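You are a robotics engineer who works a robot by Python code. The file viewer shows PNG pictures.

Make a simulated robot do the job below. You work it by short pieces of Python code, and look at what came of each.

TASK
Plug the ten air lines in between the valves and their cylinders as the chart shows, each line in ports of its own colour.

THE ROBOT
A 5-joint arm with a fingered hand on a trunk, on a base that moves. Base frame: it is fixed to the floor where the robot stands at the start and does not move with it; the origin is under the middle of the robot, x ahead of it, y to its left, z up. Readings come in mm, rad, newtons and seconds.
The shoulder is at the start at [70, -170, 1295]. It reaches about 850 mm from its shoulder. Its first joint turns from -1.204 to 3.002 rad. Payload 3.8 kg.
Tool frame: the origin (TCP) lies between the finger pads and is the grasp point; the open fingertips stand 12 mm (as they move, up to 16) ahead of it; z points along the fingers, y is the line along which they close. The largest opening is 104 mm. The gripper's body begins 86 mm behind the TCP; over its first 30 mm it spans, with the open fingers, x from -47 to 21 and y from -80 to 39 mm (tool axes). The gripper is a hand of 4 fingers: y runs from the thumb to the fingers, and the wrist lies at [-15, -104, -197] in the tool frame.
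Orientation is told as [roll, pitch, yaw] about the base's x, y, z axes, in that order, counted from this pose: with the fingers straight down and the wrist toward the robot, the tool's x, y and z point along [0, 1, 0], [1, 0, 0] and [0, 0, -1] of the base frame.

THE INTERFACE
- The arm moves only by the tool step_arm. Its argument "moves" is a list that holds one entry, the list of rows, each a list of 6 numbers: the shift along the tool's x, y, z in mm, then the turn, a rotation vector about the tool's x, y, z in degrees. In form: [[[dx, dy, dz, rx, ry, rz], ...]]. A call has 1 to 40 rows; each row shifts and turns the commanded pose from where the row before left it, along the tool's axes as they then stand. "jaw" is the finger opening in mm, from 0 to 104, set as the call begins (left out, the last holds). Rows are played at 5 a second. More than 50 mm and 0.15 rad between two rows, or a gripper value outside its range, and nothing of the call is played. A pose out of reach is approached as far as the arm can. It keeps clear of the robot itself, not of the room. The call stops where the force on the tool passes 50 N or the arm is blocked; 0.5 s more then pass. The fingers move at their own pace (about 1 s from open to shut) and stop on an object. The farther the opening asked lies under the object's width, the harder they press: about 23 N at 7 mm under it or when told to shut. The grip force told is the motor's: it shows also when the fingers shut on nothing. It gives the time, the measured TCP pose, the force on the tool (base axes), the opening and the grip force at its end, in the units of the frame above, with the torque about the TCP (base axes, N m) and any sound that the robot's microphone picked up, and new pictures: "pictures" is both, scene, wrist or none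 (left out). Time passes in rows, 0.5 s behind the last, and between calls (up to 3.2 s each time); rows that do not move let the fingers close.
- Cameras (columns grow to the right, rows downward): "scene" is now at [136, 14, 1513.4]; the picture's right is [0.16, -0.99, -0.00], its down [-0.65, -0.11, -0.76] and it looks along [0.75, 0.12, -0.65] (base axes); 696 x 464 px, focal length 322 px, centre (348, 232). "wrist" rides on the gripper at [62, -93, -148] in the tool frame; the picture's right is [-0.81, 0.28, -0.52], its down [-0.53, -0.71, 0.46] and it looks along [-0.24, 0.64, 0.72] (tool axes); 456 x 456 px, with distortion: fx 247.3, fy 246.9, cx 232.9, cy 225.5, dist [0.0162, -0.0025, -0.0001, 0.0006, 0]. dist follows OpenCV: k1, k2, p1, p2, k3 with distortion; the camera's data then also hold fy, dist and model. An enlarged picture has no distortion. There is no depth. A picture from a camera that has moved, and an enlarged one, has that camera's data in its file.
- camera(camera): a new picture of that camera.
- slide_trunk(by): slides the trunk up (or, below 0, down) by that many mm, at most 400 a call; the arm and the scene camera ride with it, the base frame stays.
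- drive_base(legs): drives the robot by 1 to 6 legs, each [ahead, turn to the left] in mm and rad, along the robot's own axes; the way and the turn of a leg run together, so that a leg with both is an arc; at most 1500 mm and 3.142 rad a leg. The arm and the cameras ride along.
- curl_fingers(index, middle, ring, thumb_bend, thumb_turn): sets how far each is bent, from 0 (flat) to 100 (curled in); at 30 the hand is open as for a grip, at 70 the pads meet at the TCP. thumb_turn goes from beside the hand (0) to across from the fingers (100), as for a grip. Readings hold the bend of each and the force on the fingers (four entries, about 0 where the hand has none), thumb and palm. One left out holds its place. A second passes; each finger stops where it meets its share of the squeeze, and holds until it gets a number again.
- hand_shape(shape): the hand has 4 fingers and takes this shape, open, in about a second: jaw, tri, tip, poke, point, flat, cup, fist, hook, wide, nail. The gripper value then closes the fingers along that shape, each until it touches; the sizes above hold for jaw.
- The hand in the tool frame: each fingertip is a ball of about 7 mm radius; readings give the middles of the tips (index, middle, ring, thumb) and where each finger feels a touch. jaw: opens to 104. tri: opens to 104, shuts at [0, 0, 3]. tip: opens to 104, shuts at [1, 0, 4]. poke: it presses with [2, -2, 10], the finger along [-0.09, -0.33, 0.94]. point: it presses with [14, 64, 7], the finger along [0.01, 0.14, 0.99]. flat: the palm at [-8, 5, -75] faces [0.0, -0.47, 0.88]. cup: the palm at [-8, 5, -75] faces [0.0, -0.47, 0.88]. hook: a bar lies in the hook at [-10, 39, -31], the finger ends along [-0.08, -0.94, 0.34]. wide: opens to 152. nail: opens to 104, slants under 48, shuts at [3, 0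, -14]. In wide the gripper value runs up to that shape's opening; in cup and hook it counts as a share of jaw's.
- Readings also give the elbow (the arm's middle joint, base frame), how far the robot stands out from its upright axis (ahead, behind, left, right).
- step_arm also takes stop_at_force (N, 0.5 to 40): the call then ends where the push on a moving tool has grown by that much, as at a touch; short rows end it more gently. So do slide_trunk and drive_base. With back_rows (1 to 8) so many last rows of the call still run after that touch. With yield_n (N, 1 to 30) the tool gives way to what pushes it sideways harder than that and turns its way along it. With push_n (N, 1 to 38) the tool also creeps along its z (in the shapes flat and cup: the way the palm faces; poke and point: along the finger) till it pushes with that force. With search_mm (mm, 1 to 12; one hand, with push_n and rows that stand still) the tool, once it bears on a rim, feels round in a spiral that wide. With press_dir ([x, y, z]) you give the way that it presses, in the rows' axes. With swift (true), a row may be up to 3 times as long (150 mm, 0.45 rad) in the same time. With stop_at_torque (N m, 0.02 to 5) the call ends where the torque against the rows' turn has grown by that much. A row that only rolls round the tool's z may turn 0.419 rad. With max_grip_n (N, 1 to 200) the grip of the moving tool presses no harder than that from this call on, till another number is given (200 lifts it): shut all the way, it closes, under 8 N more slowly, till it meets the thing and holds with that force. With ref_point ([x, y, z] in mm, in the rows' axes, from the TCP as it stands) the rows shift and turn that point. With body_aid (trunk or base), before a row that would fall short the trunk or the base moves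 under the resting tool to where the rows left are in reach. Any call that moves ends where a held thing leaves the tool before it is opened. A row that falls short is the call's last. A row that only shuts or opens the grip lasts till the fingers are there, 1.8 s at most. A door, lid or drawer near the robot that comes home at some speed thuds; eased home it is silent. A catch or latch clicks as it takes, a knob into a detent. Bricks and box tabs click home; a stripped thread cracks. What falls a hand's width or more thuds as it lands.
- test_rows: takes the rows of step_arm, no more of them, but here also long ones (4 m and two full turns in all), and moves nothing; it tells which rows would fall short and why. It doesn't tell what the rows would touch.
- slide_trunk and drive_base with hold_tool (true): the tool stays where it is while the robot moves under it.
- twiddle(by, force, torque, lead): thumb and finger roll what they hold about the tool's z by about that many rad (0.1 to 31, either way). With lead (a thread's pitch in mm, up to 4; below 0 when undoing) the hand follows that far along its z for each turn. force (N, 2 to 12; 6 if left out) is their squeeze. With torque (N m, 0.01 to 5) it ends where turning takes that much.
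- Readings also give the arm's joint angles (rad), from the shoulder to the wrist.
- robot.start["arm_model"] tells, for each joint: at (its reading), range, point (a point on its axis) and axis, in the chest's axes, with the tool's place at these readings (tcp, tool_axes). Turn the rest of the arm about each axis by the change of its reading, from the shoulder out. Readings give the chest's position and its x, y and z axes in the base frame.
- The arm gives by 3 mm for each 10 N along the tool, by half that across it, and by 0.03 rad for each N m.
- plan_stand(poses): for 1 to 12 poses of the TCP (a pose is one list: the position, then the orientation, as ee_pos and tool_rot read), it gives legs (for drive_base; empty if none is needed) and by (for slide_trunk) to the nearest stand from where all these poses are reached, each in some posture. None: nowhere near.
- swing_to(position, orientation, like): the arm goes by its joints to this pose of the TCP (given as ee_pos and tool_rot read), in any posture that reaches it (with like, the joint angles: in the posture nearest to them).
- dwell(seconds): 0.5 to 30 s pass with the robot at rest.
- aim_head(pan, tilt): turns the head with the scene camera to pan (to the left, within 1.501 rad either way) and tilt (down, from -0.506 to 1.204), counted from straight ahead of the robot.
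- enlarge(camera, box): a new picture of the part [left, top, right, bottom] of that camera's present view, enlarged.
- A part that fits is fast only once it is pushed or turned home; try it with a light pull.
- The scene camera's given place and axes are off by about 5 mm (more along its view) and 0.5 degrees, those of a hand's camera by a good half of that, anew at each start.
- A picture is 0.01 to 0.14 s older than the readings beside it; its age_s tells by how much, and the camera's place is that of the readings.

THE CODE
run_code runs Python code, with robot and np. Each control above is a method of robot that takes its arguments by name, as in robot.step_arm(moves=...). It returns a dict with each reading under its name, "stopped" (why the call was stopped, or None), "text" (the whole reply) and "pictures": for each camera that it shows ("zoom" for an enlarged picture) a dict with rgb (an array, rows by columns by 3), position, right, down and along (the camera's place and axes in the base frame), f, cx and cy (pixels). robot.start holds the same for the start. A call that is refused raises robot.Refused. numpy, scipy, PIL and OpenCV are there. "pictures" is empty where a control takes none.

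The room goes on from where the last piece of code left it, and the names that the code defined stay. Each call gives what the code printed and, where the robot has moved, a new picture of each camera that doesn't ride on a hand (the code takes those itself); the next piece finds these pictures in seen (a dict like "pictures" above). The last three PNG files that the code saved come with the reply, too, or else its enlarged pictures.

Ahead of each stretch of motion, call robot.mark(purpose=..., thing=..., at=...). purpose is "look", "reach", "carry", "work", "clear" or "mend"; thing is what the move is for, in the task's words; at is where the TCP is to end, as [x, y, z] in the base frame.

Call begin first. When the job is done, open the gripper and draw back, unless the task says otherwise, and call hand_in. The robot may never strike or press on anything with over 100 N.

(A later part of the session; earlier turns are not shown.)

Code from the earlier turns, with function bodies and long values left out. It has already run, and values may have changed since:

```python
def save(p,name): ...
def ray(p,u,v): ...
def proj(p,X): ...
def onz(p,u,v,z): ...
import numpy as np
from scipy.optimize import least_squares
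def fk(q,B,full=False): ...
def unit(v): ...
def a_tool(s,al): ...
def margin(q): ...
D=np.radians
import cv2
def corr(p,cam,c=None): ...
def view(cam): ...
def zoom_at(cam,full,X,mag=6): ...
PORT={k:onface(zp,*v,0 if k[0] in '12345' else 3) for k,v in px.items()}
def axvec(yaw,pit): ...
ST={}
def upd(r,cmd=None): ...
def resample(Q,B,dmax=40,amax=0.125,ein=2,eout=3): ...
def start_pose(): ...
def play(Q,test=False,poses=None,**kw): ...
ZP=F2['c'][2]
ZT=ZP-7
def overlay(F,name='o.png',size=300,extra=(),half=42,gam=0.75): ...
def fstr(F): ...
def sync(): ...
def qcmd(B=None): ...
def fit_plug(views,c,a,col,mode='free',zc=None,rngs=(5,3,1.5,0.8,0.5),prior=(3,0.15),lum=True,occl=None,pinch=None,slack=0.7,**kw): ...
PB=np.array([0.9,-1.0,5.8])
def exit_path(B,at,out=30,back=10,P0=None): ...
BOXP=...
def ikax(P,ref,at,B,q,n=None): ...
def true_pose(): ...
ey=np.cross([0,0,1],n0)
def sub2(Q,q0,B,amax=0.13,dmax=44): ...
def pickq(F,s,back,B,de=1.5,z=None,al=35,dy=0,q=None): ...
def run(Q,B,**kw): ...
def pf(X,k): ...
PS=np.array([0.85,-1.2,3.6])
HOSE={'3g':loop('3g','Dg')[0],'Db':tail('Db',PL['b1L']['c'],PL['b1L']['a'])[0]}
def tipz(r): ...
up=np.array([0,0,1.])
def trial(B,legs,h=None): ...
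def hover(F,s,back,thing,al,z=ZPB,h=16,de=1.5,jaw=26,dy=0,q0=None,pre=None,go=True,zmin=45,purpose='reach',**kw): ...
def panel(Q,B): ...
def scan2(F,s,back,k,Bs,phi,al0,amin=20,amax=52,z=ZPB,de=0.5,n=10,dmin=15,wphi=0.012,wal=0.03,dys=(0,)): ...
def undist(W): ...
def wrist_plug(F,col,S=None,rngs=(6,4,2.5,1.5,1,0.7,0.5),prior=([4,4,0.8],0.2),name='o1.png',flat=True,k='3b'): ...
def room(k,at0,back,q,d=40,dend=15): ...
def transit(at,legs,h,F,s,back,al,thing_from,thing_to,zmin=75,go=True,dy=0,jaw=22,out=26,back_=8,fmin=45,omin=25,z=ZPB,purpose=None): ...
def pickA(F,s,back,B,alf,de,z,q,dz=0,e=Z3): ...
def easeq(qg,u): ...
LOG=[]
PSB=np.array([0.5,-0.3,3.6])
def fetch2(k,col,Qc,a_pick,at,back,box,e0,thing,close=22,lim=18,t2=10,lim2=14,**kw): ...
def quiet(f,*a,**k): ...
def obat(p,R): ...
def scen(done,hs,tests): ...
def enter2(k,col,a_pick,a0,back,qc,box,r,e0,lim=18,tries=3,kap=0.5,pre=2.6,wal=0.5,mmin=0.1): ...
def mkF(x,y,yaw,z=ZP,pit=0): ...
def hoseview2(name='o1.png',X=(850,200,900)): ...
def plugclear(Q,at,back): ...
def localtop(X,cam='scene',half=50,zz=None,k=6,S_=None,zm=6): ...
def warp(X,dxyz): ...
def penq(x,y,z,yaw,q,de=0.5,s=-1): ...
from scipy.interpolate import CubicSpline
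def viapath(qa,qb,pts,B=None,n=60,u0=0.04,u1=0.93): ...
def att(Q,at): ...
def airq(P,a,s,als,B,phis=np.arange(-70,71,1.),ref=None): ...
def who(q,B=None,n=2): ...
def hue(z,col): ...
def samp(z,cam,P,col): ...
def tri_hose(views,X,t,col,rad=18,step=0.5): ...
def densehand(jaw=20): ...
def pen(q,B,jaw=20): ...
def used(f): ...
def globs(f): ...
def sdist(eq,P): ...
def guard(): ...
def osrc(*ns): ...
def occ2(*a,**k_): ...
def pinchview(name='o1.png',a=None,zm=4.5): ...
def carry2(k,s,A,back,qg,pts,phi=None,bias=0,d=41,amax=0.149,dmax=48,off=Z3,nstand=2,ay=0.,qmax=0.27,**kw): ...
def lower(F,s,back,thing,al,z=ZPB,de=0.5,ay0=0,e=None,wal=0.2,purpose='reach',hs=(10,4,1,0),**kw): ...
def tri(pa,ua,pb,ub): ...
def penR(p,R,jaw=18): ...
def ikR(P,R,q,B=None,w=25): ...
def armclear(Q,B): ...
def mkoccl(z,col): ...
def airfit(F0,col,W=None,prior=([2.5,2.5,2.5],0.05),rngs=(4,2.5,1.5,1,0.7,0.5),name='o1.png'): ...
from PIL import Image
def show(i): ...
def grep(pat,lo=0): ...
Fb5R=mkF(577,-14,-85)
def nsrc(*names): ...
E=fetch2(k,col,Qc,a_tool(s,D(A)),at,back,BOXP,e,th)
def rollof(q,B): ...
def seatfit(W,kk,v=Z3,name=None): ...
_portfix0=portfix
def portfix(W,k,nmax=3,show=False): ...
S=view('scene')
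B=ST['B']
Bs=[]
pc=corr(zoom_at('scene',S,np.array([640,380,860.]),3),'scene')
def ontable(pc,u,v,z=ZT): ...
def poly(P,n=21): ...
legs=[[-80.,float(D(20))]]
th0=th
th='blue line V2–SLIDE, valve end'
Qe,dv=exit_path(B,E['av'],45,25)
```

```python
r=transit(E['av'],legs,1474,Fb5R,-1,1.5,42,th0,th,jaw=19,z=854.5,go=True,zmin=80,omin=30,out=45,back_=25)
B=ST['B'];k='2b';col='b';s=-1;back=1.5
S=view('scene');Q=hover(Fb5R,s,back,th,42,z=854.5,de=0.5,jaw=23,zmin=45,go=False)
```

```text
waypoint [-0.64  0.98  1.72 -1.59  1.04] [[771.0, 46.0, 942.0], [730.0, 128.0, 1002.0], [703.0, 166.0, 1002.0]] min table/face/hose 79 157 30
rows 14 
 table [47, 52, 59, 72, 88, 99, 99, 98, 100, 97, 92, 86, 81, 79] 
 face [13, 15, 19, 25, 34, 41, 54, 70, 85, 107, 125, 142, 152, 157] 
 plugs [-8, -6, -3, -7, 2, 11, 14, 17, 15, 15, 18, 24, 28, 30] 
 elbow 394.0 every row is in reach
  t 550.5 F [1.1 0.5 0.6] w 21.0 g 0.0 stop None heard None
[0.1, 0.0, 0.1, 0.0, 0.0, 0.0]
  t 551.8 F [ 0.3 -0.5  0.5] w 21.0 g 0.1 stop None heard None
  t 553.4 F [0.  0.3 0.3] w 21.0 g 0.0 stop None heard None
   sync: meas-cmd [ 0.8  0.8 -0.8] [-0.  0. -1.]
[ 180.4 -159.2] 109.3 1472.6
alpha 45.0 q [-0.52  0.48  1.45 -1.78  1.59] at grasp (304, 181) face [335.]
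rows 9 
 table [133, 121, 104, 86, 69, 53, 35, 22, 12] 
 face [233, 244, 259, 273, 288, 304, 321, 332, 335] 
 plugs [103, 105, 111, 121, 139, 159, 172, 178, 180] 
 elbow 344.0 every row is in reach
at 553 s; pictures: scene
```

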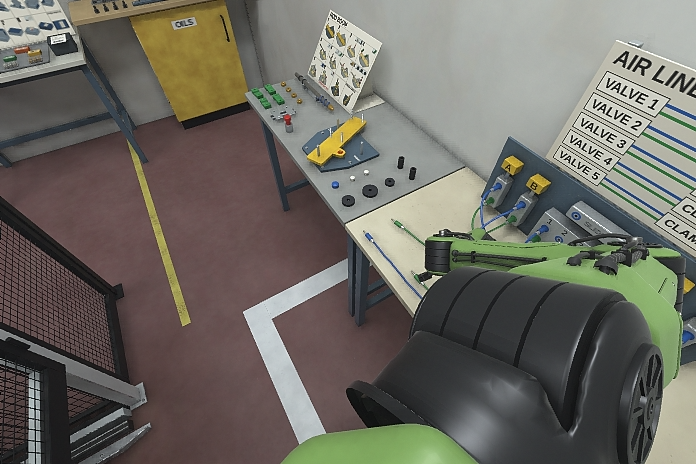

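```python
Q=hover(Fb5R,s,back,th,42,z=854.5,de=0.5,jaw=23,zmin=45)
F=wrist_plug(Fb5R,'b',k='Cg');e=F['e']
B=ST['B'];print([(alf,)+tuple(np.round(pickA(F,-1,1.5,B,alf,0.5,854.5,qcmd(),e=e)[1:3],1).tolist()) for alf in (37,40,43,46)])
```

```text
alpha 45.0 q [-0.52  0.48  1.45 -1.78  1.59] at grasp (304, 181) face [335.]
rows 9 
 table [133, 121, 104, 86, 69, 53, 35, 22, 12] 
 face [233, 244, 259, 273, 288, 304, 321, 332, 335] 
 plugs [103, 105, 111, 121, 139, 159, 172, 178, 180] 
 elbow 344.0 every row is in reach
  t 555.5 F [-0.9 -0.2  0.4] w 23.1 g 0.0 stop None heard None
   portfix [-0.4 -1.3 -0.4] [('Cg', [-0.5, -1.2, -0.5]), ('Cb', [-0.5, -1.4, -0.5]), ('5b', [-0.3, -1.4, -0.3])]
c [578.  -13.2 857.4] yaw -86.1 pit 0.1 n [78] med [0.07] moved [1.  0.8 0.2] e [0.5 1.6 0.4]
[(37, 36.9, -2.7), (40, 39.9, -2.2), (43, 42.9, -1.5), (46, 45.9, -0.6)]
at 555 s; pictures: scene, w.png, o1.png
```

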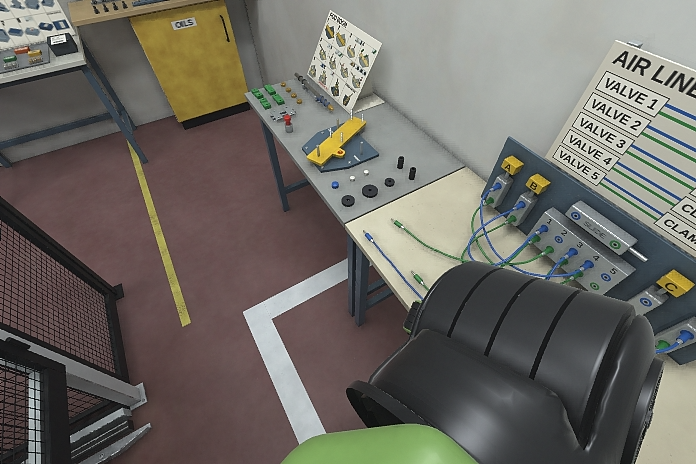

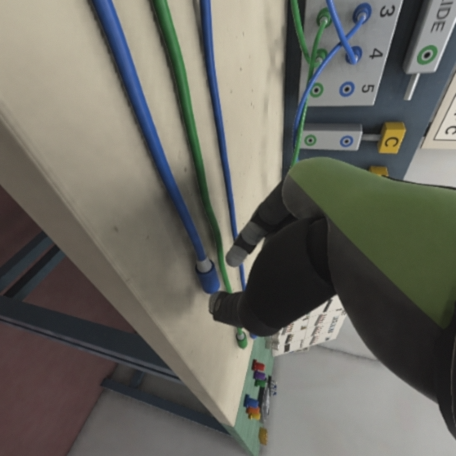

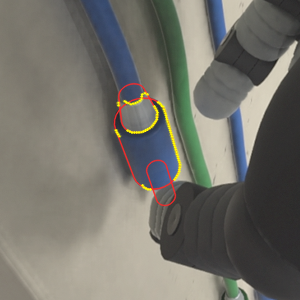

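```python
Image.fromarray(localtop((595,-5),cam='wrist',half=45,zz=ZT+3,k=7,zm=2.2)).save('o1.png')
```

```text
at 555 s; pictures: o1.png
```

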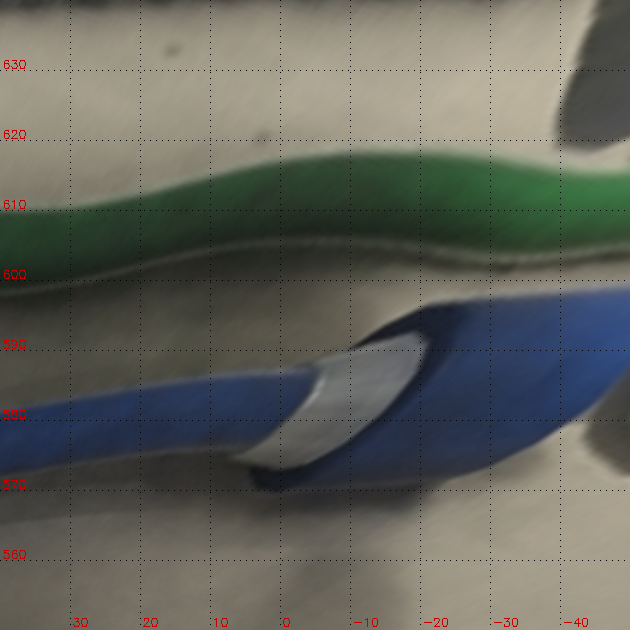

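```python
qg,A=lower(F,s,back,th,42,z=854.5,e=e,de=0.5,ay0=0,wal=1,jaw=19)
Qc,at=carry2(k,s,A,back,qg,[(625,-8,925),(735,35,980),(845,128,982)],phi=-12,bias=-1,ay=0.02,off=-e,u0=0,u1=0.92,nstand=2)
print([pen(q,B,12) for q in Qc[2:]]);room(k,at,back,Qc[-1])
```

```text
t 556.6 F [0.  1.  7.7] w 17.6 g 0.0 stop None heard None
tip centres above table [6.2 7.2] F [0.  1.  7.7] [6.3, 0.0, 0.0, 0.1, 1.3, 0.0]
alpha 41.9 flat 42 ay -1.8 tips (along, side) [(-4.9, 17.2), (-4.0, -16.0)] touch [[2.7, 18.9, 11.9], None, None, [2.3, -19.9, 12.5]] [0.2, 17.0, 4.3] [-0.2, -16.2, 3.5]
phi -17.0 q [-0.82  1.09  0.84 -0.05  0.79] of [-17.0]
rows 15 
 table [8, 30, 55, 76, 94, 108, 119, 126, 128, 125, 117, 109, 104, 97, 92] 
 panel [336, 329, 311, 290, 268, 243, 211, 176, 144, 114, 89, 73, 61, 44, 35] 
 hand [180, 174, 160, 143, 124, 107, 91, 75, 55, 45, 39, 29, 22, 13, 7] 
 plug [210, 196, 169, 143, 120, 101, 90, 77, 59, 45, 36, 33, 32, 31, 31] 
 pinch [[578, -14, 866], [611, -10, 913], [666, 2, 952], [728, 31, 978], [795, 87, 989], [851, 132, 979], [881, 144, 967], [907, 152, 954]] max dq [0.15 0.12 0.16 0.26 0.15] every row is in reach
[{}, {}, {}, {}, {}, {}, {}, {}, {}, {}, {}, {}, {}, {'1b': 10}, {'1b': 5}]
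(0,0) m 0.34/0.50 miss 0.0 panel 7 ob (7, 13) | (10,0) m 0.39/0.52 miss 0.0 panel 7 ob (2, 0) | (-10,0) m 0.41/0.28 miss 0.0 panel 3 ob (12, 24) | (0,6) m 0.35/0.52 miss 0.0 panel 6 ob (4, 14) | (0,-6) m 0.35/0.22 miss 0.0 panel 6 ob (12, 15)
at 557 s; pictures: scene
```

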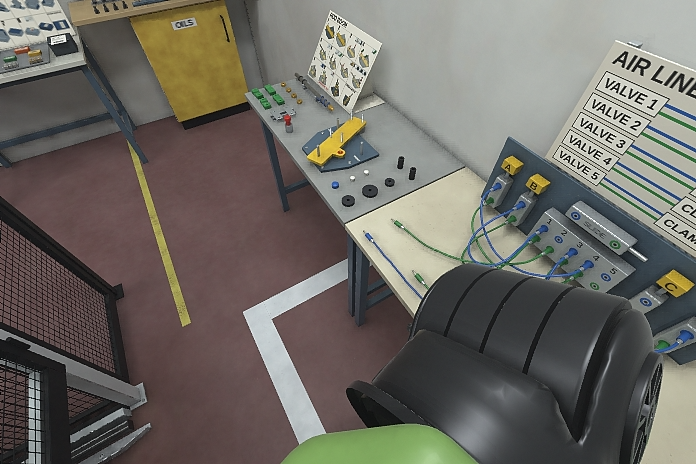

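```python
F2=wrist_plug(F,'b',k='Cg',rngs=(3,2,1.5,1,0.7,0.5))
X=tipz(ST['r']);sd=np.cross([0,0,1],F2['a']);print([((x-F2['c'])@np.c_[F2['a'],sd,up]).round(1) for x in X],((ST['p']+ST['R']@PB-F2['c'])@np.c_[F2['a'],sd,up]).round(1),PB,PS,PSB)
```

```text
portfix [ 0.1  0.2 -0.8] [('Cg', [0.1, 0.4, -0.9]), ('Cb', [0.1, 0.2, -0.8]), ('5g', [0.0, 0.2, -0.8])]
c [576.2 -11.7 857.4] yaw -85.6 pit -0.0 n [64] med [0.05] moved [-1.8  1.5 -0. ] e [-0.6  3.6  1.6]
tip centres above table [7.  8.1] F [0.  1.  7.7] [6.3, 0.0, 0.0, 0.1, 1.3, 0.0]
[array([-3. , 18.7, -0.1]), array([ -2.3, -14.4,   0.9])] [-2.   0.8 -1.6] [ 0.9 -1.   5.8] [ 0.85 -1.2   3.6 ] [ 0.5 -0.3  3.6]
at 557 s; pictures: w.png, o1.png
```

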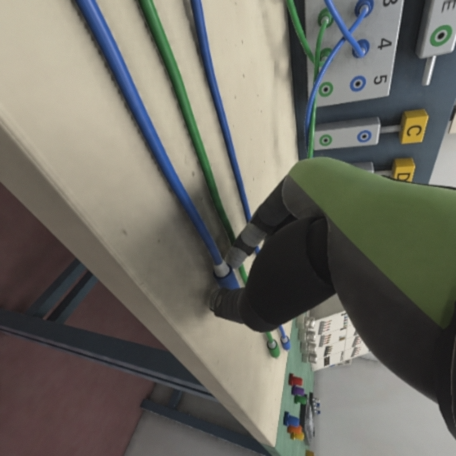

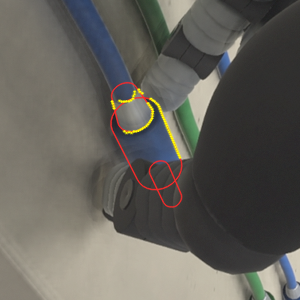

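```python
e=np.array([0.2,2.3,0.3])
Qc,at=carry2(k,s,A,back,qg,[(625,-8,925),(735,35,980),(845,128,982)],phi=-12,bias=-1,ay=0.04,off=-e,u0=0,u1=0.92,nstand=2)
Qc[:2]=easeq(qg,0.3)
E=fetch2(k,col,Qc,a_tool(s,D(A)),at,back,BOXP,e,th)
save(view('wrist'),'w.png')
```

```text
phi -17.0 q [-0.82  1.09  0.85 -0.08  0.8 ] of [-17.0]
rows 15 
 table [8, 29, 55, 76, 93, 108, 119, 126, 129, 125, 117, 110, 105, 97, 92] 
 panel [336, 329, 311, 290, 268, 244, 211, 177, 144, 114, 89, 73, 61, 43, 35] 
 hand [180, 174, 160, 143, 124, 107, 91, 75, 56, 45, 39, 30, 22, 13, 7] 
 plug [210, 195, 169, 143, 120, 101, 90, 77, 59, 45, 36, 33, 32, 31, 31] 
 pinch [[578, -14, 866], [611, -10, 913], [665, 2, 951], [728, 30, 977], [794, 87, 989], [850, 131, 979], [881, 144, 967], [907, 151, 954]] max dq [0.15 0.12 0.16 0.25 0.15] every row is in reach
  t 561.1 F [-0.7 -1.3 -0.5] w 8.6 g 9.9 stop None heard None
  look n 74/76 ports 0 tip depth -12.0 off [-2.5  1.6] dir -3.0 5.8 | alpha 35.9 out 0.2 along 1.0 y 0.2 ay -2
   e [-0.9  1.7 -0.1] drift -6.0 turn 4.2 tilt 5.7 tip now [15.2 -1.9  2.8] rows 4
  t 562.7 F [-5.2 -0.2  0.2] w 8.6 g 16.4 stop None heard None
  look n 71/73 ports 0 tip depth 1.6 off [-2.2  1. ] dir -3.1 5.9 | alpha 32.9 out 1.4 along -0.2 y 0.2 ay -5
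   along the view: depth 4.7 lat 1.2 shift 3.8
  t 563.8 F [ 0.7  0.4 -0.7] w 0.1 g 11.7 stop stopped in row 4: the held thing left the tool; the commanded pose is now the measured one heard None
  look n 6/6 ports 0 tip depth 3.9 off [ -2.6 -16.6] dir -3.5 -31.4 | alpha 71.8 out 1.1 along 1.1 y 0.2 ay 1
   pinch [23.5 -0.5  3.8] [0.0, 0.0, 0.1, 0.0, 0.0, 0.0] axial -0.7 side(left,up) 0.4 -0.7 | moment at hole (left,up) 4 -2 | as side force on the tool 0.1 0.1
at 564 s; pictures: scene, o1.png, w.png
```

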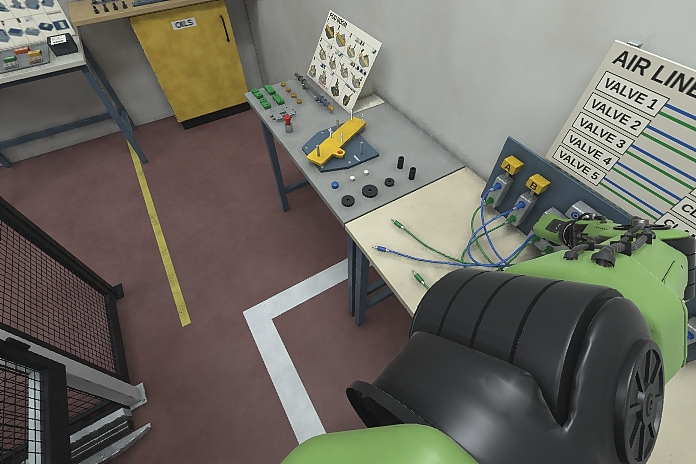

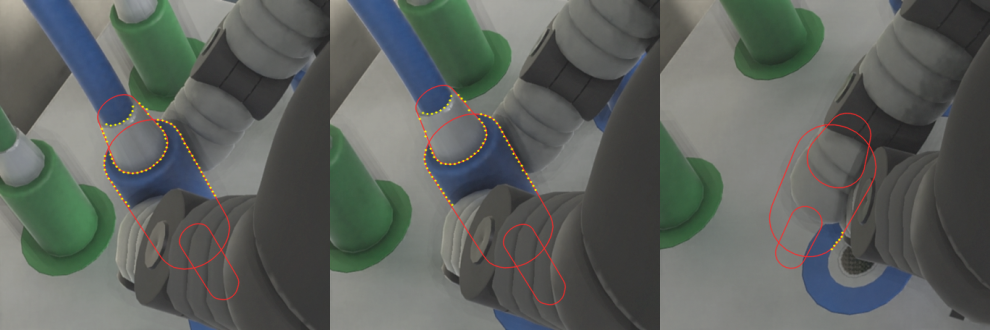

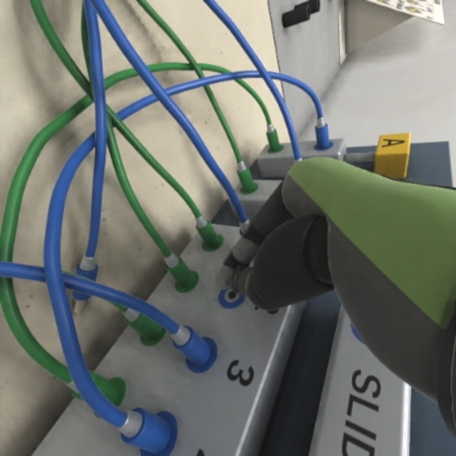

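```python
upd(ST['r']);sync();B=ST['B']
W=view('wrist');S=view('scene')
save(zoom_at('wrist',W,np.array([885,115,870.]),2.5),'o1.png');save(zoom_at('scene',S,np.array([760,250,880.]),3.2),'o2.png')
pw=corr(undist(W),'wrist');print(np.array(pw['position']).round())
nsrc('penq','airq','pinchview','tri','airfit','fit2')
```

```text
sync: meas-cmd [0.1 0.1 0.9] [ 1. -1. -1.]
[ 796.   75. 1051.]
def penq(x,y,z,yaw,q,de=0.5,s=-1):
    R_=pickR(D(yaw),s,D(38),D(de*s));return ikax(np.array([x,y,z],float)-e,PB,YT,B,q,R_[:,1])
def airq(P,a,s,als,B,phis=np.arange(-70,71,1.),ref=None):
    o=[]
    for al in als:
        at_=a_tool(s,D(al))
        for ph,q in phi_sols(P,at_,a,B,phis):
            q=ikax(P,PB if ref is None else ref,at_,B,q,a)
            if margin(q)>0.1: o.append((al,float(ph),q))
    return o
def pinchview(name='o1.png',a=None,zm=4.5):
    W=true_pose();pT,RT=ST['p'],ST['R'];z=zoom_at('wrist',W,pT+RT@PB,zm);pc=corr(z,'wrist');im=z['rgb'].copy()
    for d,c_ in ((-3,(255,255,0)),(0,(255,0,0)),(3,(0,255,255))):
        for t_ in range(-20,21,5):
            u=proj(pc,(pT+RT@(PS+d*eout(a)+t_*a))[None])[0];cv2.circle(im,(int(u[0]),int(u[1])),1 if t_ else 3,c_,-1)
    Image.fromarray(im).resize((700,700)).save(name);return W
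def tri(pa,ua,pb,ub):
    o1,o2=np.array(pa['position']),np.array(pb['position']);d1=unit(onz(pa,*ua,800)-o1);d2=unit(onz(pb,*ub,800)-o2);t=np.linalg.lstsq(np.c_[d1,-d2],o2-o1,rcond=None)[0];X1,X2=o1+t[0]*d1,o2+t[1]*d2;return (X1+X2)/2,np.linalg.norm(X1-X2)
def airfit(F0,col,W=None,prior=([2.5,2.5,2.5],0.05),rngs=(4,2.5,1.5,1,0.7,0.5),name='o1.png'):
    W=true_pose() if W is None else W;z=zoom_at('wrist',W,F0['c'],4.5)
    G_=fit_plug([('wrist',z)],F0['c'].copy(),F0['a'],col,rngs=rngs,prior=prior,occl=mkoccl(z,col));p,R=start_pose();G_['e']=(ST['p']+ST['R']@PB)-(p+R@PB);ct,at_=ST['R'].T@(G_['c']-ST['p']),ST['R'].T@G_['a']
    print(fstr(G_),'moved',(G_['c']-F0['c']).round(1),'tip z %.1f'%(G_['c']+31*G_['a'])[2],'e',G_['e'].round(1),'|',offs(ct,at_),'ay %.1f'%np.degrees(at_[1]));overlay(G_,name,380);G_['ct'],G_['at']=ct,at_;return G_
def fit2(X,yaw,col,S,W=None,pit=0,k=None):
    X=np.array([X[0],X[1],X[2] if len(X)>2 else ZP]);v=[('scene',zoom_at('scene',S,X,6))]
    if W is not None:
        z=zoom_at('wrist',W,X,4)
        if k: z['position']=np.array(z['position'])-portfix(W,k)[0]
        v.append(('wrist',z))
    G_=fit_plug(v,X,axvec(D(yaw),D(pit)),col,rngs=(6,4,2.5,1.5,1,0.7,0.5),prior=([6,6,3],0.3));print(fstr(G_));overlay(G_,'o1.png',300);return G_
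at 565 s; pictures: scene, o1.png, o2.png
```

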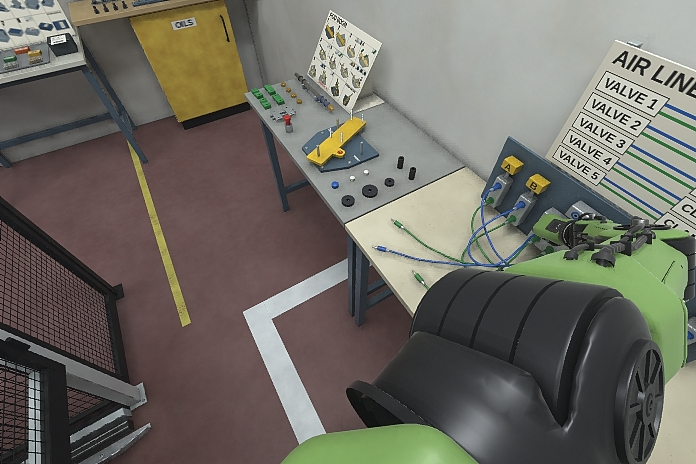

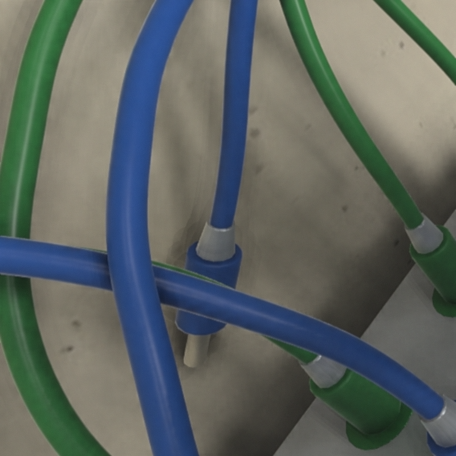

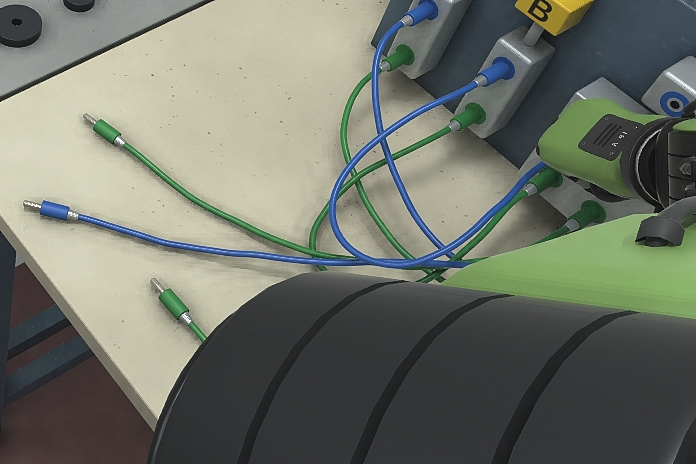

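```python
nsrc('find_port','look')
W=true_pose();print(_portfix0(W,'2b',show=True))
z=zoom_at('wrist',W,PORT['2b'],6);pc=corr(z,'wrist');im=z['rgb'].copy()
for rr in (11.3,6,3.3):
    for t in np.arange(0,6.28,0.2):
        u=proj(pc,(PORT['2b']+rr*(np.cos(t)*ey+np.sin(t)*up))[None])[0];cv2.circle(im,(int(round(u[0])),int(round(u[1]))),1,(255,0,0),-1)
Image.fromarray(im).resize((800,800)).save('o1.png')
print([ (round(G['dep'],1),G['lat'].round(1),pf(G['p']+G['R']@PS,k).round(1)) for G in LOG])
```

```text
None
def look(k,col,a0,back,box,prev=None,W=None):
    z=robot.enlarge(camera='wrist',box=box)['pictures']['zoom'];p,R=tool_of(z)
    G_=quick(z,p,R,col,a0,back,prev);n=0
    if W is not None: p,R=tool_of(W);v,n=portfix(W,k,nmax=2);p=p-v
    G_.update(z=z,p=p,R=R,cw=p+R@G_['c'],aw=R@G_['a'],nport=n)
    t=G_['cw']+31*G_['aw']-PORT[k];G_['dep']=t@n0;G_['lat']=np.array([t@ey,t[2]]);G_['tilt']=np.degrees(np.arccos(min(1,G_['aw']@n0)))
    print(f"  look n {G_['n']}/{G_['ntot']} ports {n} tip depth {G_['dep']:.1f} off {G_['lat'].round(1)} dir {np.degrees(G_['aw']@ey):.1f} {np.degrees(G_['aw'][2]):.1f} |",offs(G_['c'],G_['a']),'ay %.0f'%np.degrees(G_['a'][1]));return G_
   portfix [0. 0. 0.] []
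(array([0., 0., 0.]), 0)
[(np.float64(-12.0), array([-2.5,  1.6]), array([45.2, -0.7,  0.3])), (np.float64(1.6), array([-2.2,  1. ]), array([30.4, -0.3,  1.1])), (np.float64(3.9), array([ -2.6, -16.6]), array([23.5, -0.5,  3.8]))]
at 565 s; pictures: o1.png
```

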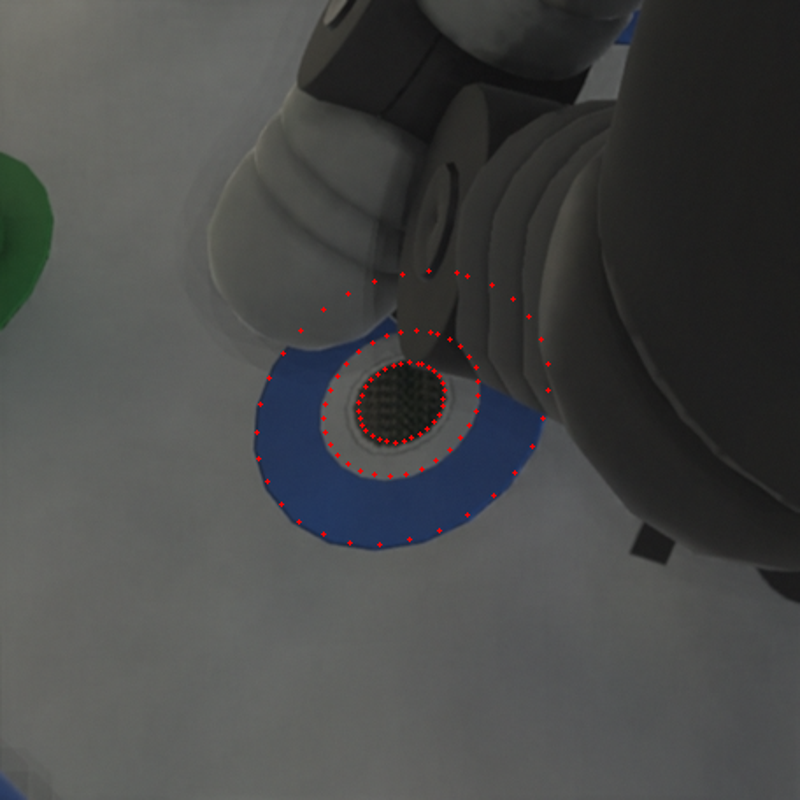

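```python
nsrc('onz','ray')
z=zoom_at('wrist',W,np.array([885,115,870.]),2.5);pz=corr(z,'wrist')
for zz in (853,860,870,880): print(zz,onz(pz,195,362,zz).round(),onz(pz,208,290,zz).round(),onz(pz,219,225,zz).round())
c0=onz(pz,208,290,862);tip=onz(pz,195,364,853.5);a0=unit(tip-c0);print(np.linalg.norm(tip-c0),a0)
z2=zoom_at('wrist',W,c0,4)
Fp=fit_plug([('wrist',z2)],c0,a0,'b',rngs=(4,2.5,1.5,1,0.7,0.5),prior=(6,0.3));print(fstr(Fp),'tip',(Fp['c']+31*Fp['a']).round(1));overlay(Fp,'o1.png',400)
U=undist(W);save(U,'o2.png');pU=corr(U,'wrist')
```

```text
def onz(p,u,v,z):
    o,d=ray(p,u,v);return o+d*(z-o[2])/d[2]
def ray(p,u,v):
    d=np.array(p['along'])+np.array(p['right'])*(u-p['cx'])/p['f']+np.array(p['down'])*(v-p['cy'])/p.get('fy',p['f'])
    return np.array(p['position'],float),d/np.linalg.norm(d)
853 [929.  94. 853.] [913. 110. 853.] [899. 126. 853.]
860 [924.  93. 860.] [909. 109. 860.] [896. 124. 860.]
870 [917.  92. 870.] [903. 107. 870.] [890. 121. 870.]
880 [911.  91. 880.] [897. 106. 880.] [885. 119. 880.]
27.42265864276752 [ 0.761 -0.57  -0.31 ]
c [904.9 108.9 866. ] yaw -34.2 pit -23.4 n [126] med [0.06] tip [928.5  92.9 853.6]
at 565 s; pictures: o1.png, o2.png
```

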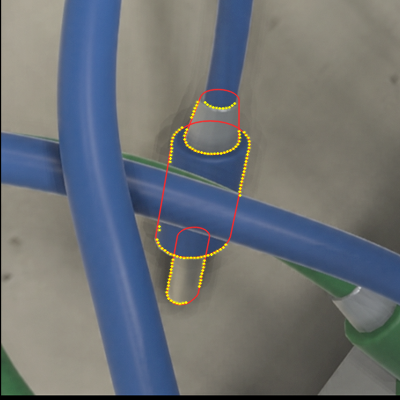

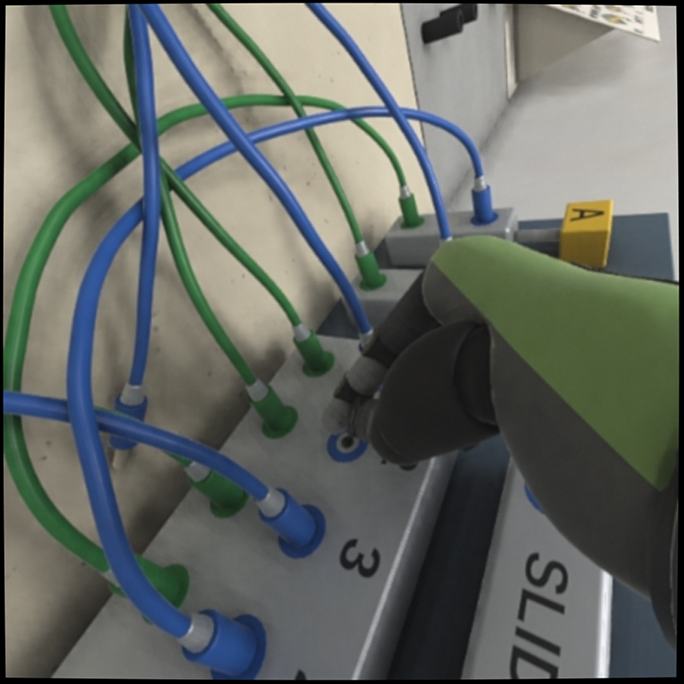

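```python
# curve of the fallen hose: starts along the plug, bends to follow the picture
uvs=np.array([(135,380),(141,340),(146,290),(150,240),(151,195),(150,150),(145,80),(140,20)],float)
def curve(x,n=12,ds=15):
    P=[Fp['c']-23*Fp['a']];yw,pt=np.arctan2(-Fp['a'][1],-Fp['a'][0]),np.arcsin(-Fp['a'][2])
    for i in range(n):
        u=(i+0.5)/n;P.append(P[-1]+ds*axvec(yw+x[0]*u+x[1]*u*u,pt+x[2]*u+x[3]*u*u+x[4]*u**3))
    return np.array(P)
def res(x):
    P=curve(x);Pd=poly(P,200);u=proj(pU,Pd);d=np.linalg.norm(u[None]-uvs[:,None],axis=2).min(1);return np.r_[d,(P[-1,2]-888)/4,x[4]*3,x[1]*3]
x=least_squares(res,np.array([0,0,-0.3,-0.3,0])).x;HB=curve(x);print(HB.round().tolist(),res(x).round(1))
im=U['rgb'].copy()
for kk,P in list(HOSE.items())+[('xb',HB)]:
    for u in proj(pU,P): cv2.circle(im,(int(u[0]),int(u[1])),2,(255,0,0) if kk[1]=='g' else (255,160,0),-1)
Image.fromarray(im).save('o1.png')
for sdi in (1,2,3):
    P=HB[sdi];a_=unit(HB[sdi-1]-HB[sdi+1]);print('s',23+15*sdi,P.round(),a_.round(2))
    for al,ph,q in airq(P,a_,-1,(15,22,30,38,46),B): print('  ',al,ph,q.round(2),round(margin(q),2),pen(q,B,16),panel([q],B).round())
```

```text
[[887.0, 121.0, 875.0], [876.0, 129.0, 881.0], [864.0, 136.0, 886.0], [852.0, 144.0, 890.0], [840.0, 153.0, 893.0], [828.0, 161.0, 895.0], [815.0, 169.0, 897.0], [803.0, 177.0, 898.0], [790.0, 186.0, 898.0], [778.0, 194.0, 897.0], [766.0, 203.0, 895.0], [754.0, 212.0, 892.0], [742.0, 220.0, 888.0]] [ 1.   1.1  1.3  0.3  1.   1.2  0.8  0.3  0.1 -0.1 -0.3]
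s 38 [876. 129. 881.] [ 0.78 -0.52 -0.35]
   38 4.0 [-0.53  0.89  0.56 -0.01  1.34] 0.52 {'3g': 8, '4g': 7, '3b': -2, '4b': -16, '1b': 6, '2g': -8} [39.]
   46 2.0 [-0.53  0.89  0.66 -0.2   1.24] 0.62 {'3g': 11, '4g': 7, '3b': 6, '4b': -15, 'Bg': 8, '1b': -2, '2g': -3} [47.]
s 53 [864. 136. 886.] [ 0.79 -0.53 -0.3 ]
   30 4.0 [-0.59  0.91  0.62  0.04  1.44] 0.56 {'4g': 8, '3b': 5, '4b': -14, 'Bg': 9, '1b': 2, '2g': -6} [45.]
   38 3.0 [-0.61  0.92  0.74 -0.17  1.36] 0.54 {'4g': 8, '4b': -14, 'Bg': 3, '1b': -5, '2g': -4} [53.]
   46 1.0 [-0.58  0.91  0.79 -0.35  1.23] 0.57 {'4g': 8, '4b': -13, 'Bg': -1, '1b': -13, '2g': -6} [61.]
s 68 [852. 144. 890.] [ 0.81 -0.54 -0.25]
   15 7.0 [-0.52  0.89  0.42  0.36  1.51] 0.39 {'4g': 8, '3b': 4, '4b': -13, 'Bg': 9, '1b': 1, '2g': -5} [46.]
   22 4.0 [-0.63  0.93  0.65  0.11  1.52] 0.52 {'4g': 8, '4b': -13, 'Bg': 5, '1b': -4, '2g': -3} [51.]
   30 3.0 [-0.67  0.94  0.79 -0.12  1.46] 0.49 {'4g': 8, '4b': -11, 'Bg': 1, '1b': -9, '2g': -2} [59.]
   38 2.0 [-0.65  0.94  0.86 -0.31  1.35] 0.5 {'4g': 8, '4b': -11, 'Bg': -3, '1b': -10, '2g': -2} [68.]
   46 -1.0 [-0.59  0.92  0.89 -0.48  1.2 ] 0.56 {'4g': 8, '4b': -11, 'Bg': -7, '1b': -12, '2g': -2} [75.]
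at 565 s; pictures: o1.png
```

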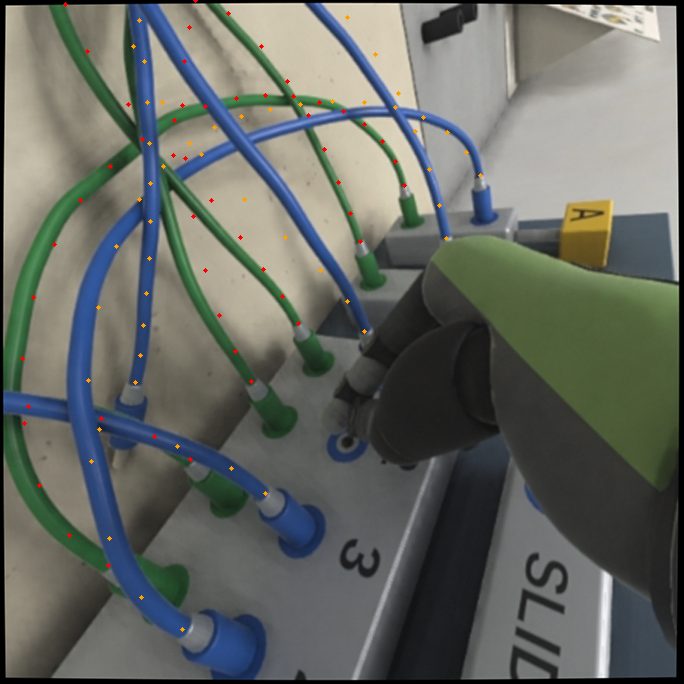

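```python
HOSE['4b']=HOSE['4b']+np.outer(np.sin(np.linspace(0,np.pi,len(HOSE['4b'])))**2,[-2,0,-10])
HOSE['2g']=poly([(914,154,907),(870,157,904),(822,172,900),(770,210,890),(725,262,872),(675,350,855),(648,445,857)])
im=U['rgb'].copy()
for kk in ('4b','2g'):
    for u in proj(pU,HOSE[kk]): cv2.circle(im,(int(u[0]),int(u[1])),2,(255,0,0) if kk[1]=='g' else (255,160,0),-1)
Image.fromarray(im).save('o1.png')
HBd=poly(HB,181)
for s_ in (35,45,55):
    P=HBd[s_-23];a_=unit(HBd[s_-26]-HBd[s_-20])
    for yw in (-34,-22,-10):
        for al in (45,58):
            a2=axvec(D(yw),np.arcsin(a_[2]))
            for al_,ph,q in airq(P,a2,-1,(al,),B): print(s_,yw,al,ph,round(margin(q),2),pen(q,B,13),panel([q],B).round())
for X in ((740,30),(730,0),(715,40)):
    print(X,[(yw,[x[0] for x in pickq(mkF(*X,yw),-1,1.5,B,0.5,854.5,42)]) for yw in (-50,-55,-60,-65,-70)])
```

```text
35 -34 45 3.0 0.57 {'3g': 8, '4g': 7, '3b': 2, '4b': -14, '1b': 1, '2g': -10} [43.]
35 -34 58 -4.0 0.62 {'3g': 11, '4g': 8, '4b': -14, 'Bg': -1, '1b': -10, '2g': -5} [52.]
35 -22 45 1.0 0.45 {'3g': 3, '4g': 7, '3b': 0, '4b': -15, 'Bg': 9, '1b': 1, '2g': -10} [47.]
35 -22 58 -7.0 0.62 {'3g': 7, '4g': 8, '3b': 10, '4b': -15, 'Bg': -3, '1b': -7, '2g': -7} [54.]
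35 -10 58 -10.0 0.56 {'3g': 2, '4g': 9, '3b': 1, '4b': -15, 'Bg': 0, '1b': -4, '2g': -7} [59.]
45 -34 45 1.0 0.59 {'4g': 9, '4b': -13, 'Bg': 5, '1b': -7, '2g': -8} [52.]
45 -34 58 -5.0 0.69 {'4g': 9, '4b': -13, 'Bg': -7, '1b': -15, '2g': -4} [60.]
45 -22 45 -1.0 0.58 {'4g': 9, '3b': 10, '4b': -12, 'Bg': 1, '1b': -6, '2g': -8} [56.]
45 -22 58 -9.0 0.61 {'4g': 10, '4b': -13, 'Bg': -9, '1b': -14, '2g': -5} [63.]
45 -10 45 -1.0 0.47 {'3g': 8, '4g': 10, '3b': 1, '4b': -14, 'Bg': 1, '1b': -2, '2g': -10} [58.]
45 -10 58 -12.0 0.57 {'4g': 11, '4b': -13, 'Bg': -7, '1b': -12, '2g': -6} [68.]
55 -34 45 1.0 0.56 {'4g': 9, '4b': -12, 'Bg': -1, '1b': -13, '2g': -7} [62.]
55 -34 58 -6.0 0.69 {'4g': 10, '4b': -12, 'Bg': -13, '1b': -9, '2g': -3} [69.]
55 -22 45 -3.0 0.53 {'4g': 10, '4b': -11, 'Bg': -5, '1b': -12, '2g': -7} [64.]
55 -22 58 -10.0 0.6 {'4g': 11, '4b': -12, 'Bg': -10, '1b': -8, '2g': -3} [72.]
55 -10 45 -4.0 0.54 {'4b': -11, 'Bg': -6, '1b': -10, '2g': -8} [67.]
55 -10 58 -14.0 0.55 {'4b': -11, 'Bg': -12, '1b': -12, '2g': -3} [77.]
(740, 30) [(-50, []), (-55, []), (-60, [np.float64(33.3)]), (-65, [np.float64(41.9)]), (-70, [np.float64(47.1)])]
(730, 0) [(-50, []), (-55, []), (-60, []), (-65, [np.float64(39.7)]), (-70, [np.float64(47.2)])]
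(715, 40) [(-50, []), (-55, []), (-60, [np.float64(29.7)]), (-65, [np.float64(38.7)]), (-70, [np.float64(44.7)])]
at 565 s; pictures: o1.png
```

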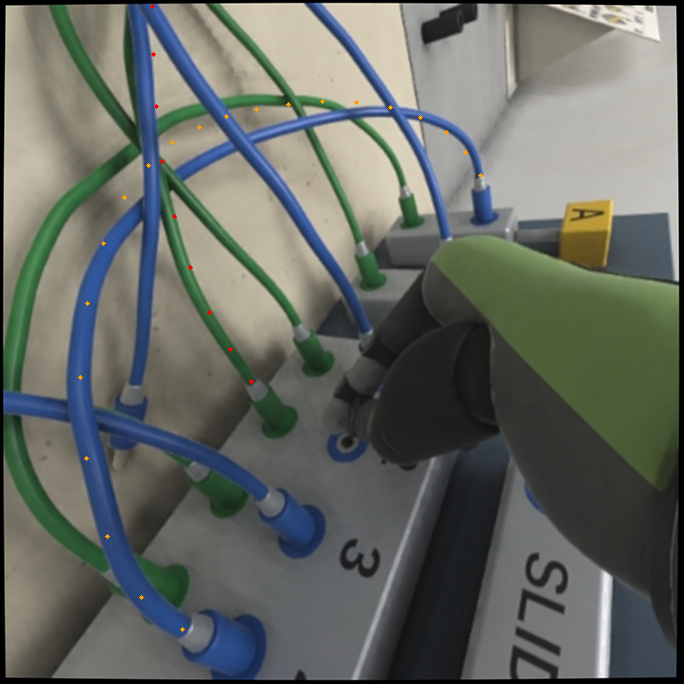

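```python
P45=HBd[22];a45=axvec(D(-28),np.arcsin(unit(HBd[19]-HBd[25])[2]));al_,ph,qh=airq(P45,a45,-1,(44,),B)[0];ath=a_tool(-1,D(44))
ph_,Rh=fk(qh,B);e=np.array([-0.5,1.8,0.2])
def hq(P,h,q=None): return ikax(P-e-h*Rh[:,2],PB,ath,B,qh if q is None else q,a45)
q1=hq(P45,26);q0=qcmd()
Q=sub2(resample(viapath(q0,q1,[(893,148,958),(868,140,935)],u0=0.1,u1=0.9),B,amax=0.14,dmax=25,ein=2,eout=2),q0,B,amax=0.148,dmax=49)
print([(fk(q,B)[0]+fk(q,B)[1]@PB).round().astype(int).tolist() for q in Q]);print([pen(q,B,14) for q in Q],panel(Q,B).round(),play(Q,test=True))
```

```text
[[923, 152, 957], [913, 151, 959], [899, 149, 959], [884, 146, 953], [872, 142, 942], [865, 138, 926], [862, 137, 914], [861, 136, 906]]
[{'1b': 10}, {}, {}, {}, {'1b': 8}, {'1b': 1}, {'4b': 3, '1b': -3, '2g': 3}, {'4b': -2, '1b': -4, '2g': 0}] [19. 26. 36. 47. 56. 61. 60. 61.] every row is in reach
at 565 s; pictures: scene
```

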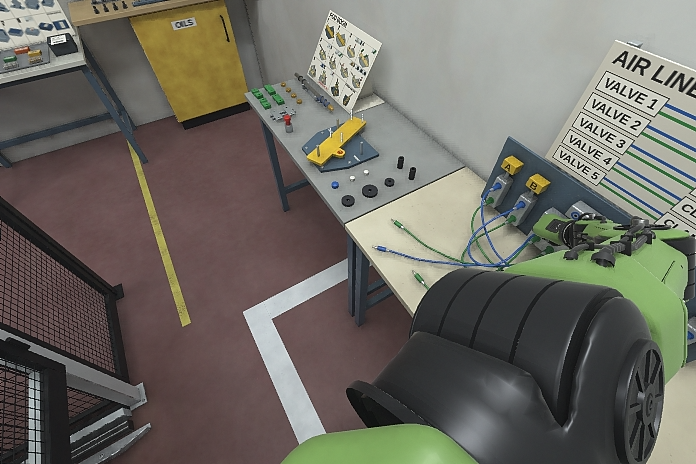

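```python
U0,pU0=U,pU
robot.mark(purpose='mend',thing='fallen blue plug of line V2–SLIDE: reach for its hose',at=fk(Q[-1],B)[0].round().tolist())
r=run(Q,B,jaw=14)
if r['stopped'] and 'left the tool' in r['stopped']: print('again')
W=true_pose();U=undist(W);pU=corr(U,'wrist');im=U['rgb'].copy()
for kk,P in list(HOSE.items())+[('xb',HB)]:
    for u in proj(pU,P): cv2.circle(im,(int(u[0]),int(u[1])),2,(255,0,0) if kk[1]=='g' else (255,160,0),-1)
Image.fromarray(im).save('o2.png');pinchview('o1.png',ath,3.5);print((ST['p']+ST['R']@PB).round(1),r['finger forces'])
```

```text
t 567.1 F [ 1.5 -0.1  1.2] w 14.3 g 0.0 stop None heard None
[862.8 137.5 906.1] [0.0, 0.0, 0.0, 0.0, 0.1, 0.0]
at 567 s; pictures: scene, o2.png, o1.png
```

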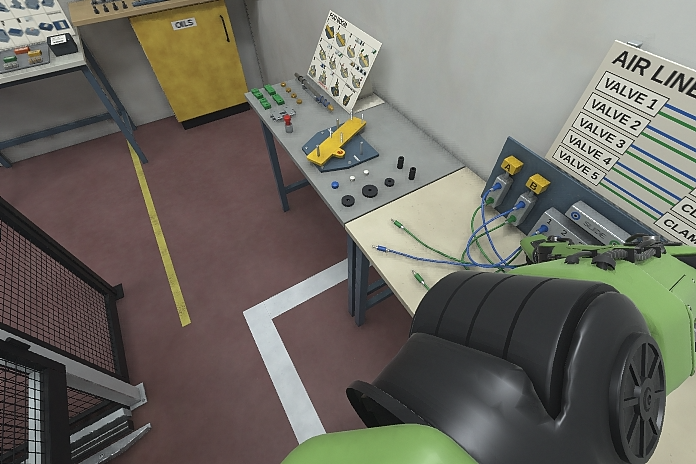

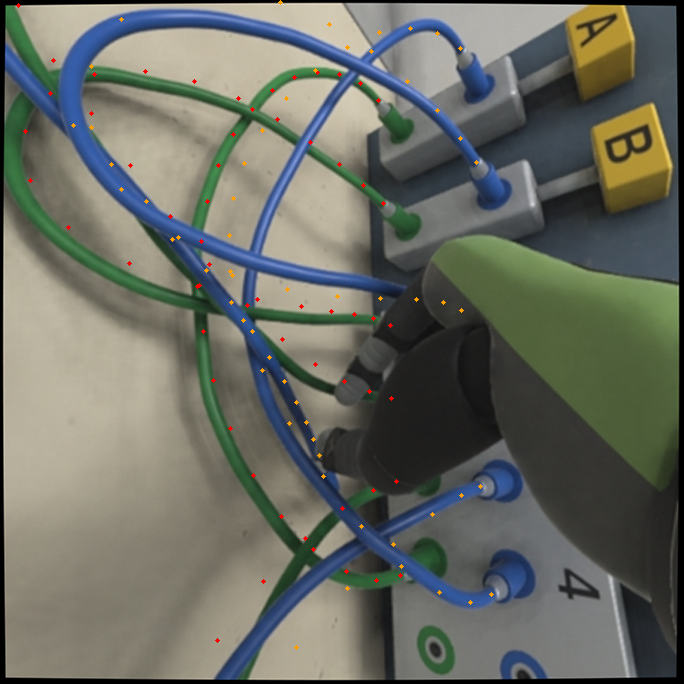

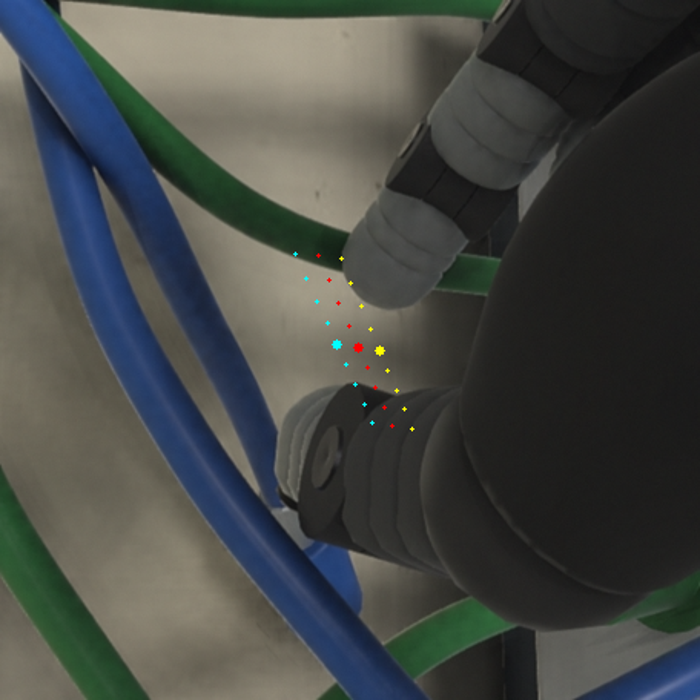

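```python
zv=zoom_at('wrist',W,ST['p']+ST['R']@PB,3.5);pzv=corr(zv,'wrist');sc=zv['rgb'].shape[0]/700
uv2=np.array([(265,465),(232,385),(187,290),(140,195),(85,115),(25,20)],float)*sc
uv3=np.array([(215,285),(178,240),(45,103),(15,65)],float)
def res(x):
    P=curve(x[:5],n=14)+x[5:8];Pd=poly(P,400);o=[]
    for pc_,uu,w in ((pU0,uvs,1),(pzv,uv2,0.4),(pU,uv3[:2],0.6)):
        u=proj(pc_,Pd);o.append(np.linalg.norm(u[None]-uu[:,None],axis=2).min(1)*w)
    return np.r_[np.concatenate(o),x[4]*2,x[1]*2,x[5:8]/1.0]
x2=least_squares(res,np.r_[x,0,0,0]).x;HB2=curve(x2[:5],n=14)+x2[5:8];print(res(x2).round(1),HB2[:6].round(1).tolist())
HBd=poly(HB2,211);P45=HBd[22];print(P45.round(1))
p_,R_=start_pose();e=(ST['p']+ST['R']@PB)-(p_+R_@PB);print('e',e.round(1))
Q=sub2([hq(P45,h) for h in (20,12,5,1)],qcmd(),B,amax=0.1,dmax=12)
r=run(Q,B,stop_at_force=7);W=pinchview('o1.png',ath,3.5);print((ST['p']+ST['R']@PB).round(1),r['finger forces'])
```

```text
[ 1.2  0.8  0.4  1.   0.9  0.3  1.3  0.5  1.7  2.   1.5  0.2  0.9  0.4  0.2  0.3 -0.1  0.1  0.3  0.2 -2.3] [[887.7, 120.9, 872.8], [876.2, 128.8, 878.4], [864.5, 136.9, 883.0], [852.6, 145.3, 886.6], [840.7, 153.9, 889.4], [828.6, 162.7, 891.3]]
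[870.8 132.5 880.6]
e [ 1.5  1.9 -0.3]
  t 568.8 F [ 1.9 -0.3  6.3] w 13.6 g 0.0 stop None heard None
[870.  134.7 884.5] [0.1, 0.0, 0.2, 0.1, 0.0, 0.1]
at 569 s; pictures: scene, o1.png
```

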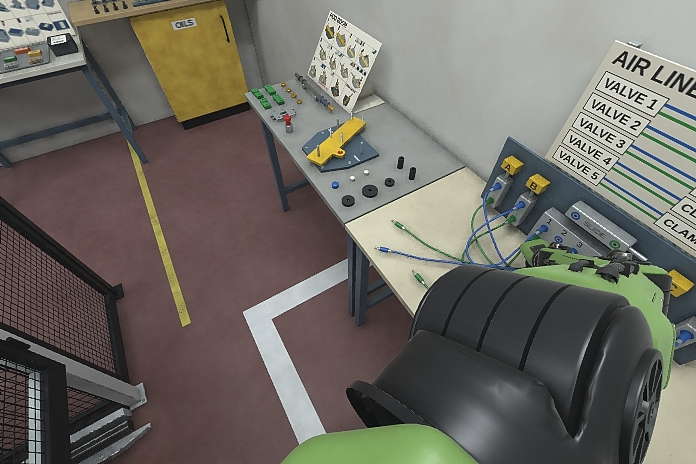

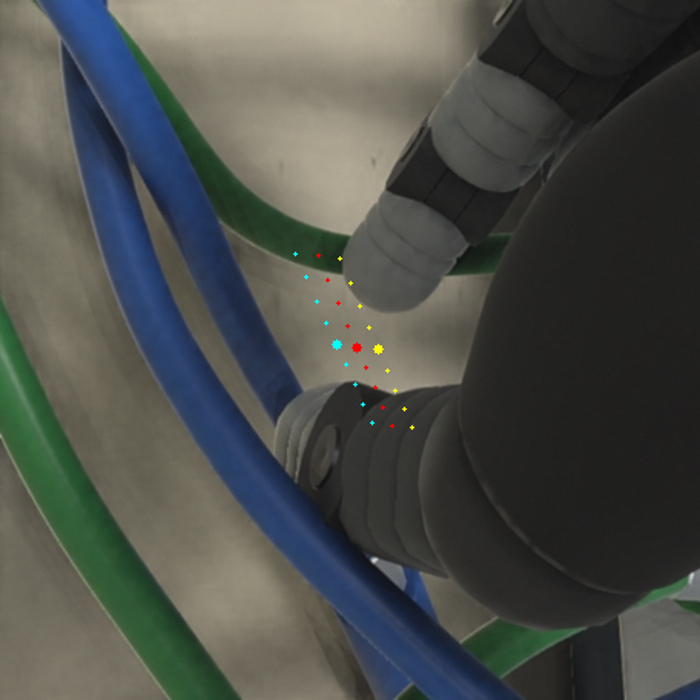

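```python
print(r['text'][:900])
Fv=np.array(r['contact_force']);Tq=np.array(r['contact_torque'] if 'contact_torque' in r else r['torque'])*1000
x0=ST['p']+np.cross(Fv,Tq)/(Fv@Fv);print('line of action',[(x0+t*unit(Fv)).round().tolist() for t in (-10,0,20,40,60,80)])
U=undist(W);save(U,'o2.png');print(pen(qcmd(),B,14),who(qcmd(),B,4))
S=view('scene');save(zoom_at('scene',S,np.array([850,170,900.]),5),'o1.png')
```

```text
clock: 568.8
ee_pos: [869.0, 134.3, 890.1]
tool_rot: [-0.436, 0.006, 1.086]
contact_force: [1.9, -0.3, 6.3]
torque: [0.08, -0.06, 0.02]
gripper_width: 13.6
grasp_force: 0.0
shape: tip
bend: [63.0, 93.0, 95.0, 64.0, 100.0]
finger forces: [0.1, 0.0, 0.2, 0.1, 0.0, 0.1]
fingertips: [[0.2, 15.0, 4.7], [-8.9, -4.0, -47.5], [-25.2, -6.7, -56.0], [-0.4, -15.0, 2.9]]
joint angles: [-0.595, 0.915, 0.0, 0.702, 0.0, -0.131, 1.203]
elbow: [599.9, -33.9, 1283.3]
joints allow a turn about the tool's z of: [0.0, 0.0]
trunk travel left (down, up): [-926.0, 14.0]
robot x, y, heading: [181.2, -157.5, 1.906]
stands out: [272.0, 272.0, 309.0, 788.0]
chest position: [178.6, -161.0, 1473.4]
chest axes: [[-0.3303, 0.9439, 0.0001], [-0.9439, -0.3303, -0.0006], [-0.0005, -0.0003, 1.0]]
head pan, tilt: [-0.819, 0.92]
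line of action [[875.0, 148.0, 878.0], [878.0, 147.0, 888.0], [883.0, 146.0, 907.0], [889.0, 145.0, 926.0], [895.0, 144.0, 945.0], [901.0, 143.0, 965.0]]
{'4g': 7, '3b': 11, '4b': -15, 'Bg': 3, '1b': -5, '2g': -8} [(11, [831, 108, 933], [832, 113, 925], -8), (2, [872, 158, 899], [871, 157, 904], -6), (7, [850, 177, 943], [850, 186, 939], -5), (4, [876, 150, 914], [871, 157, 904], 0)]
at 571 s; pictures: o2.png, o1.png
```

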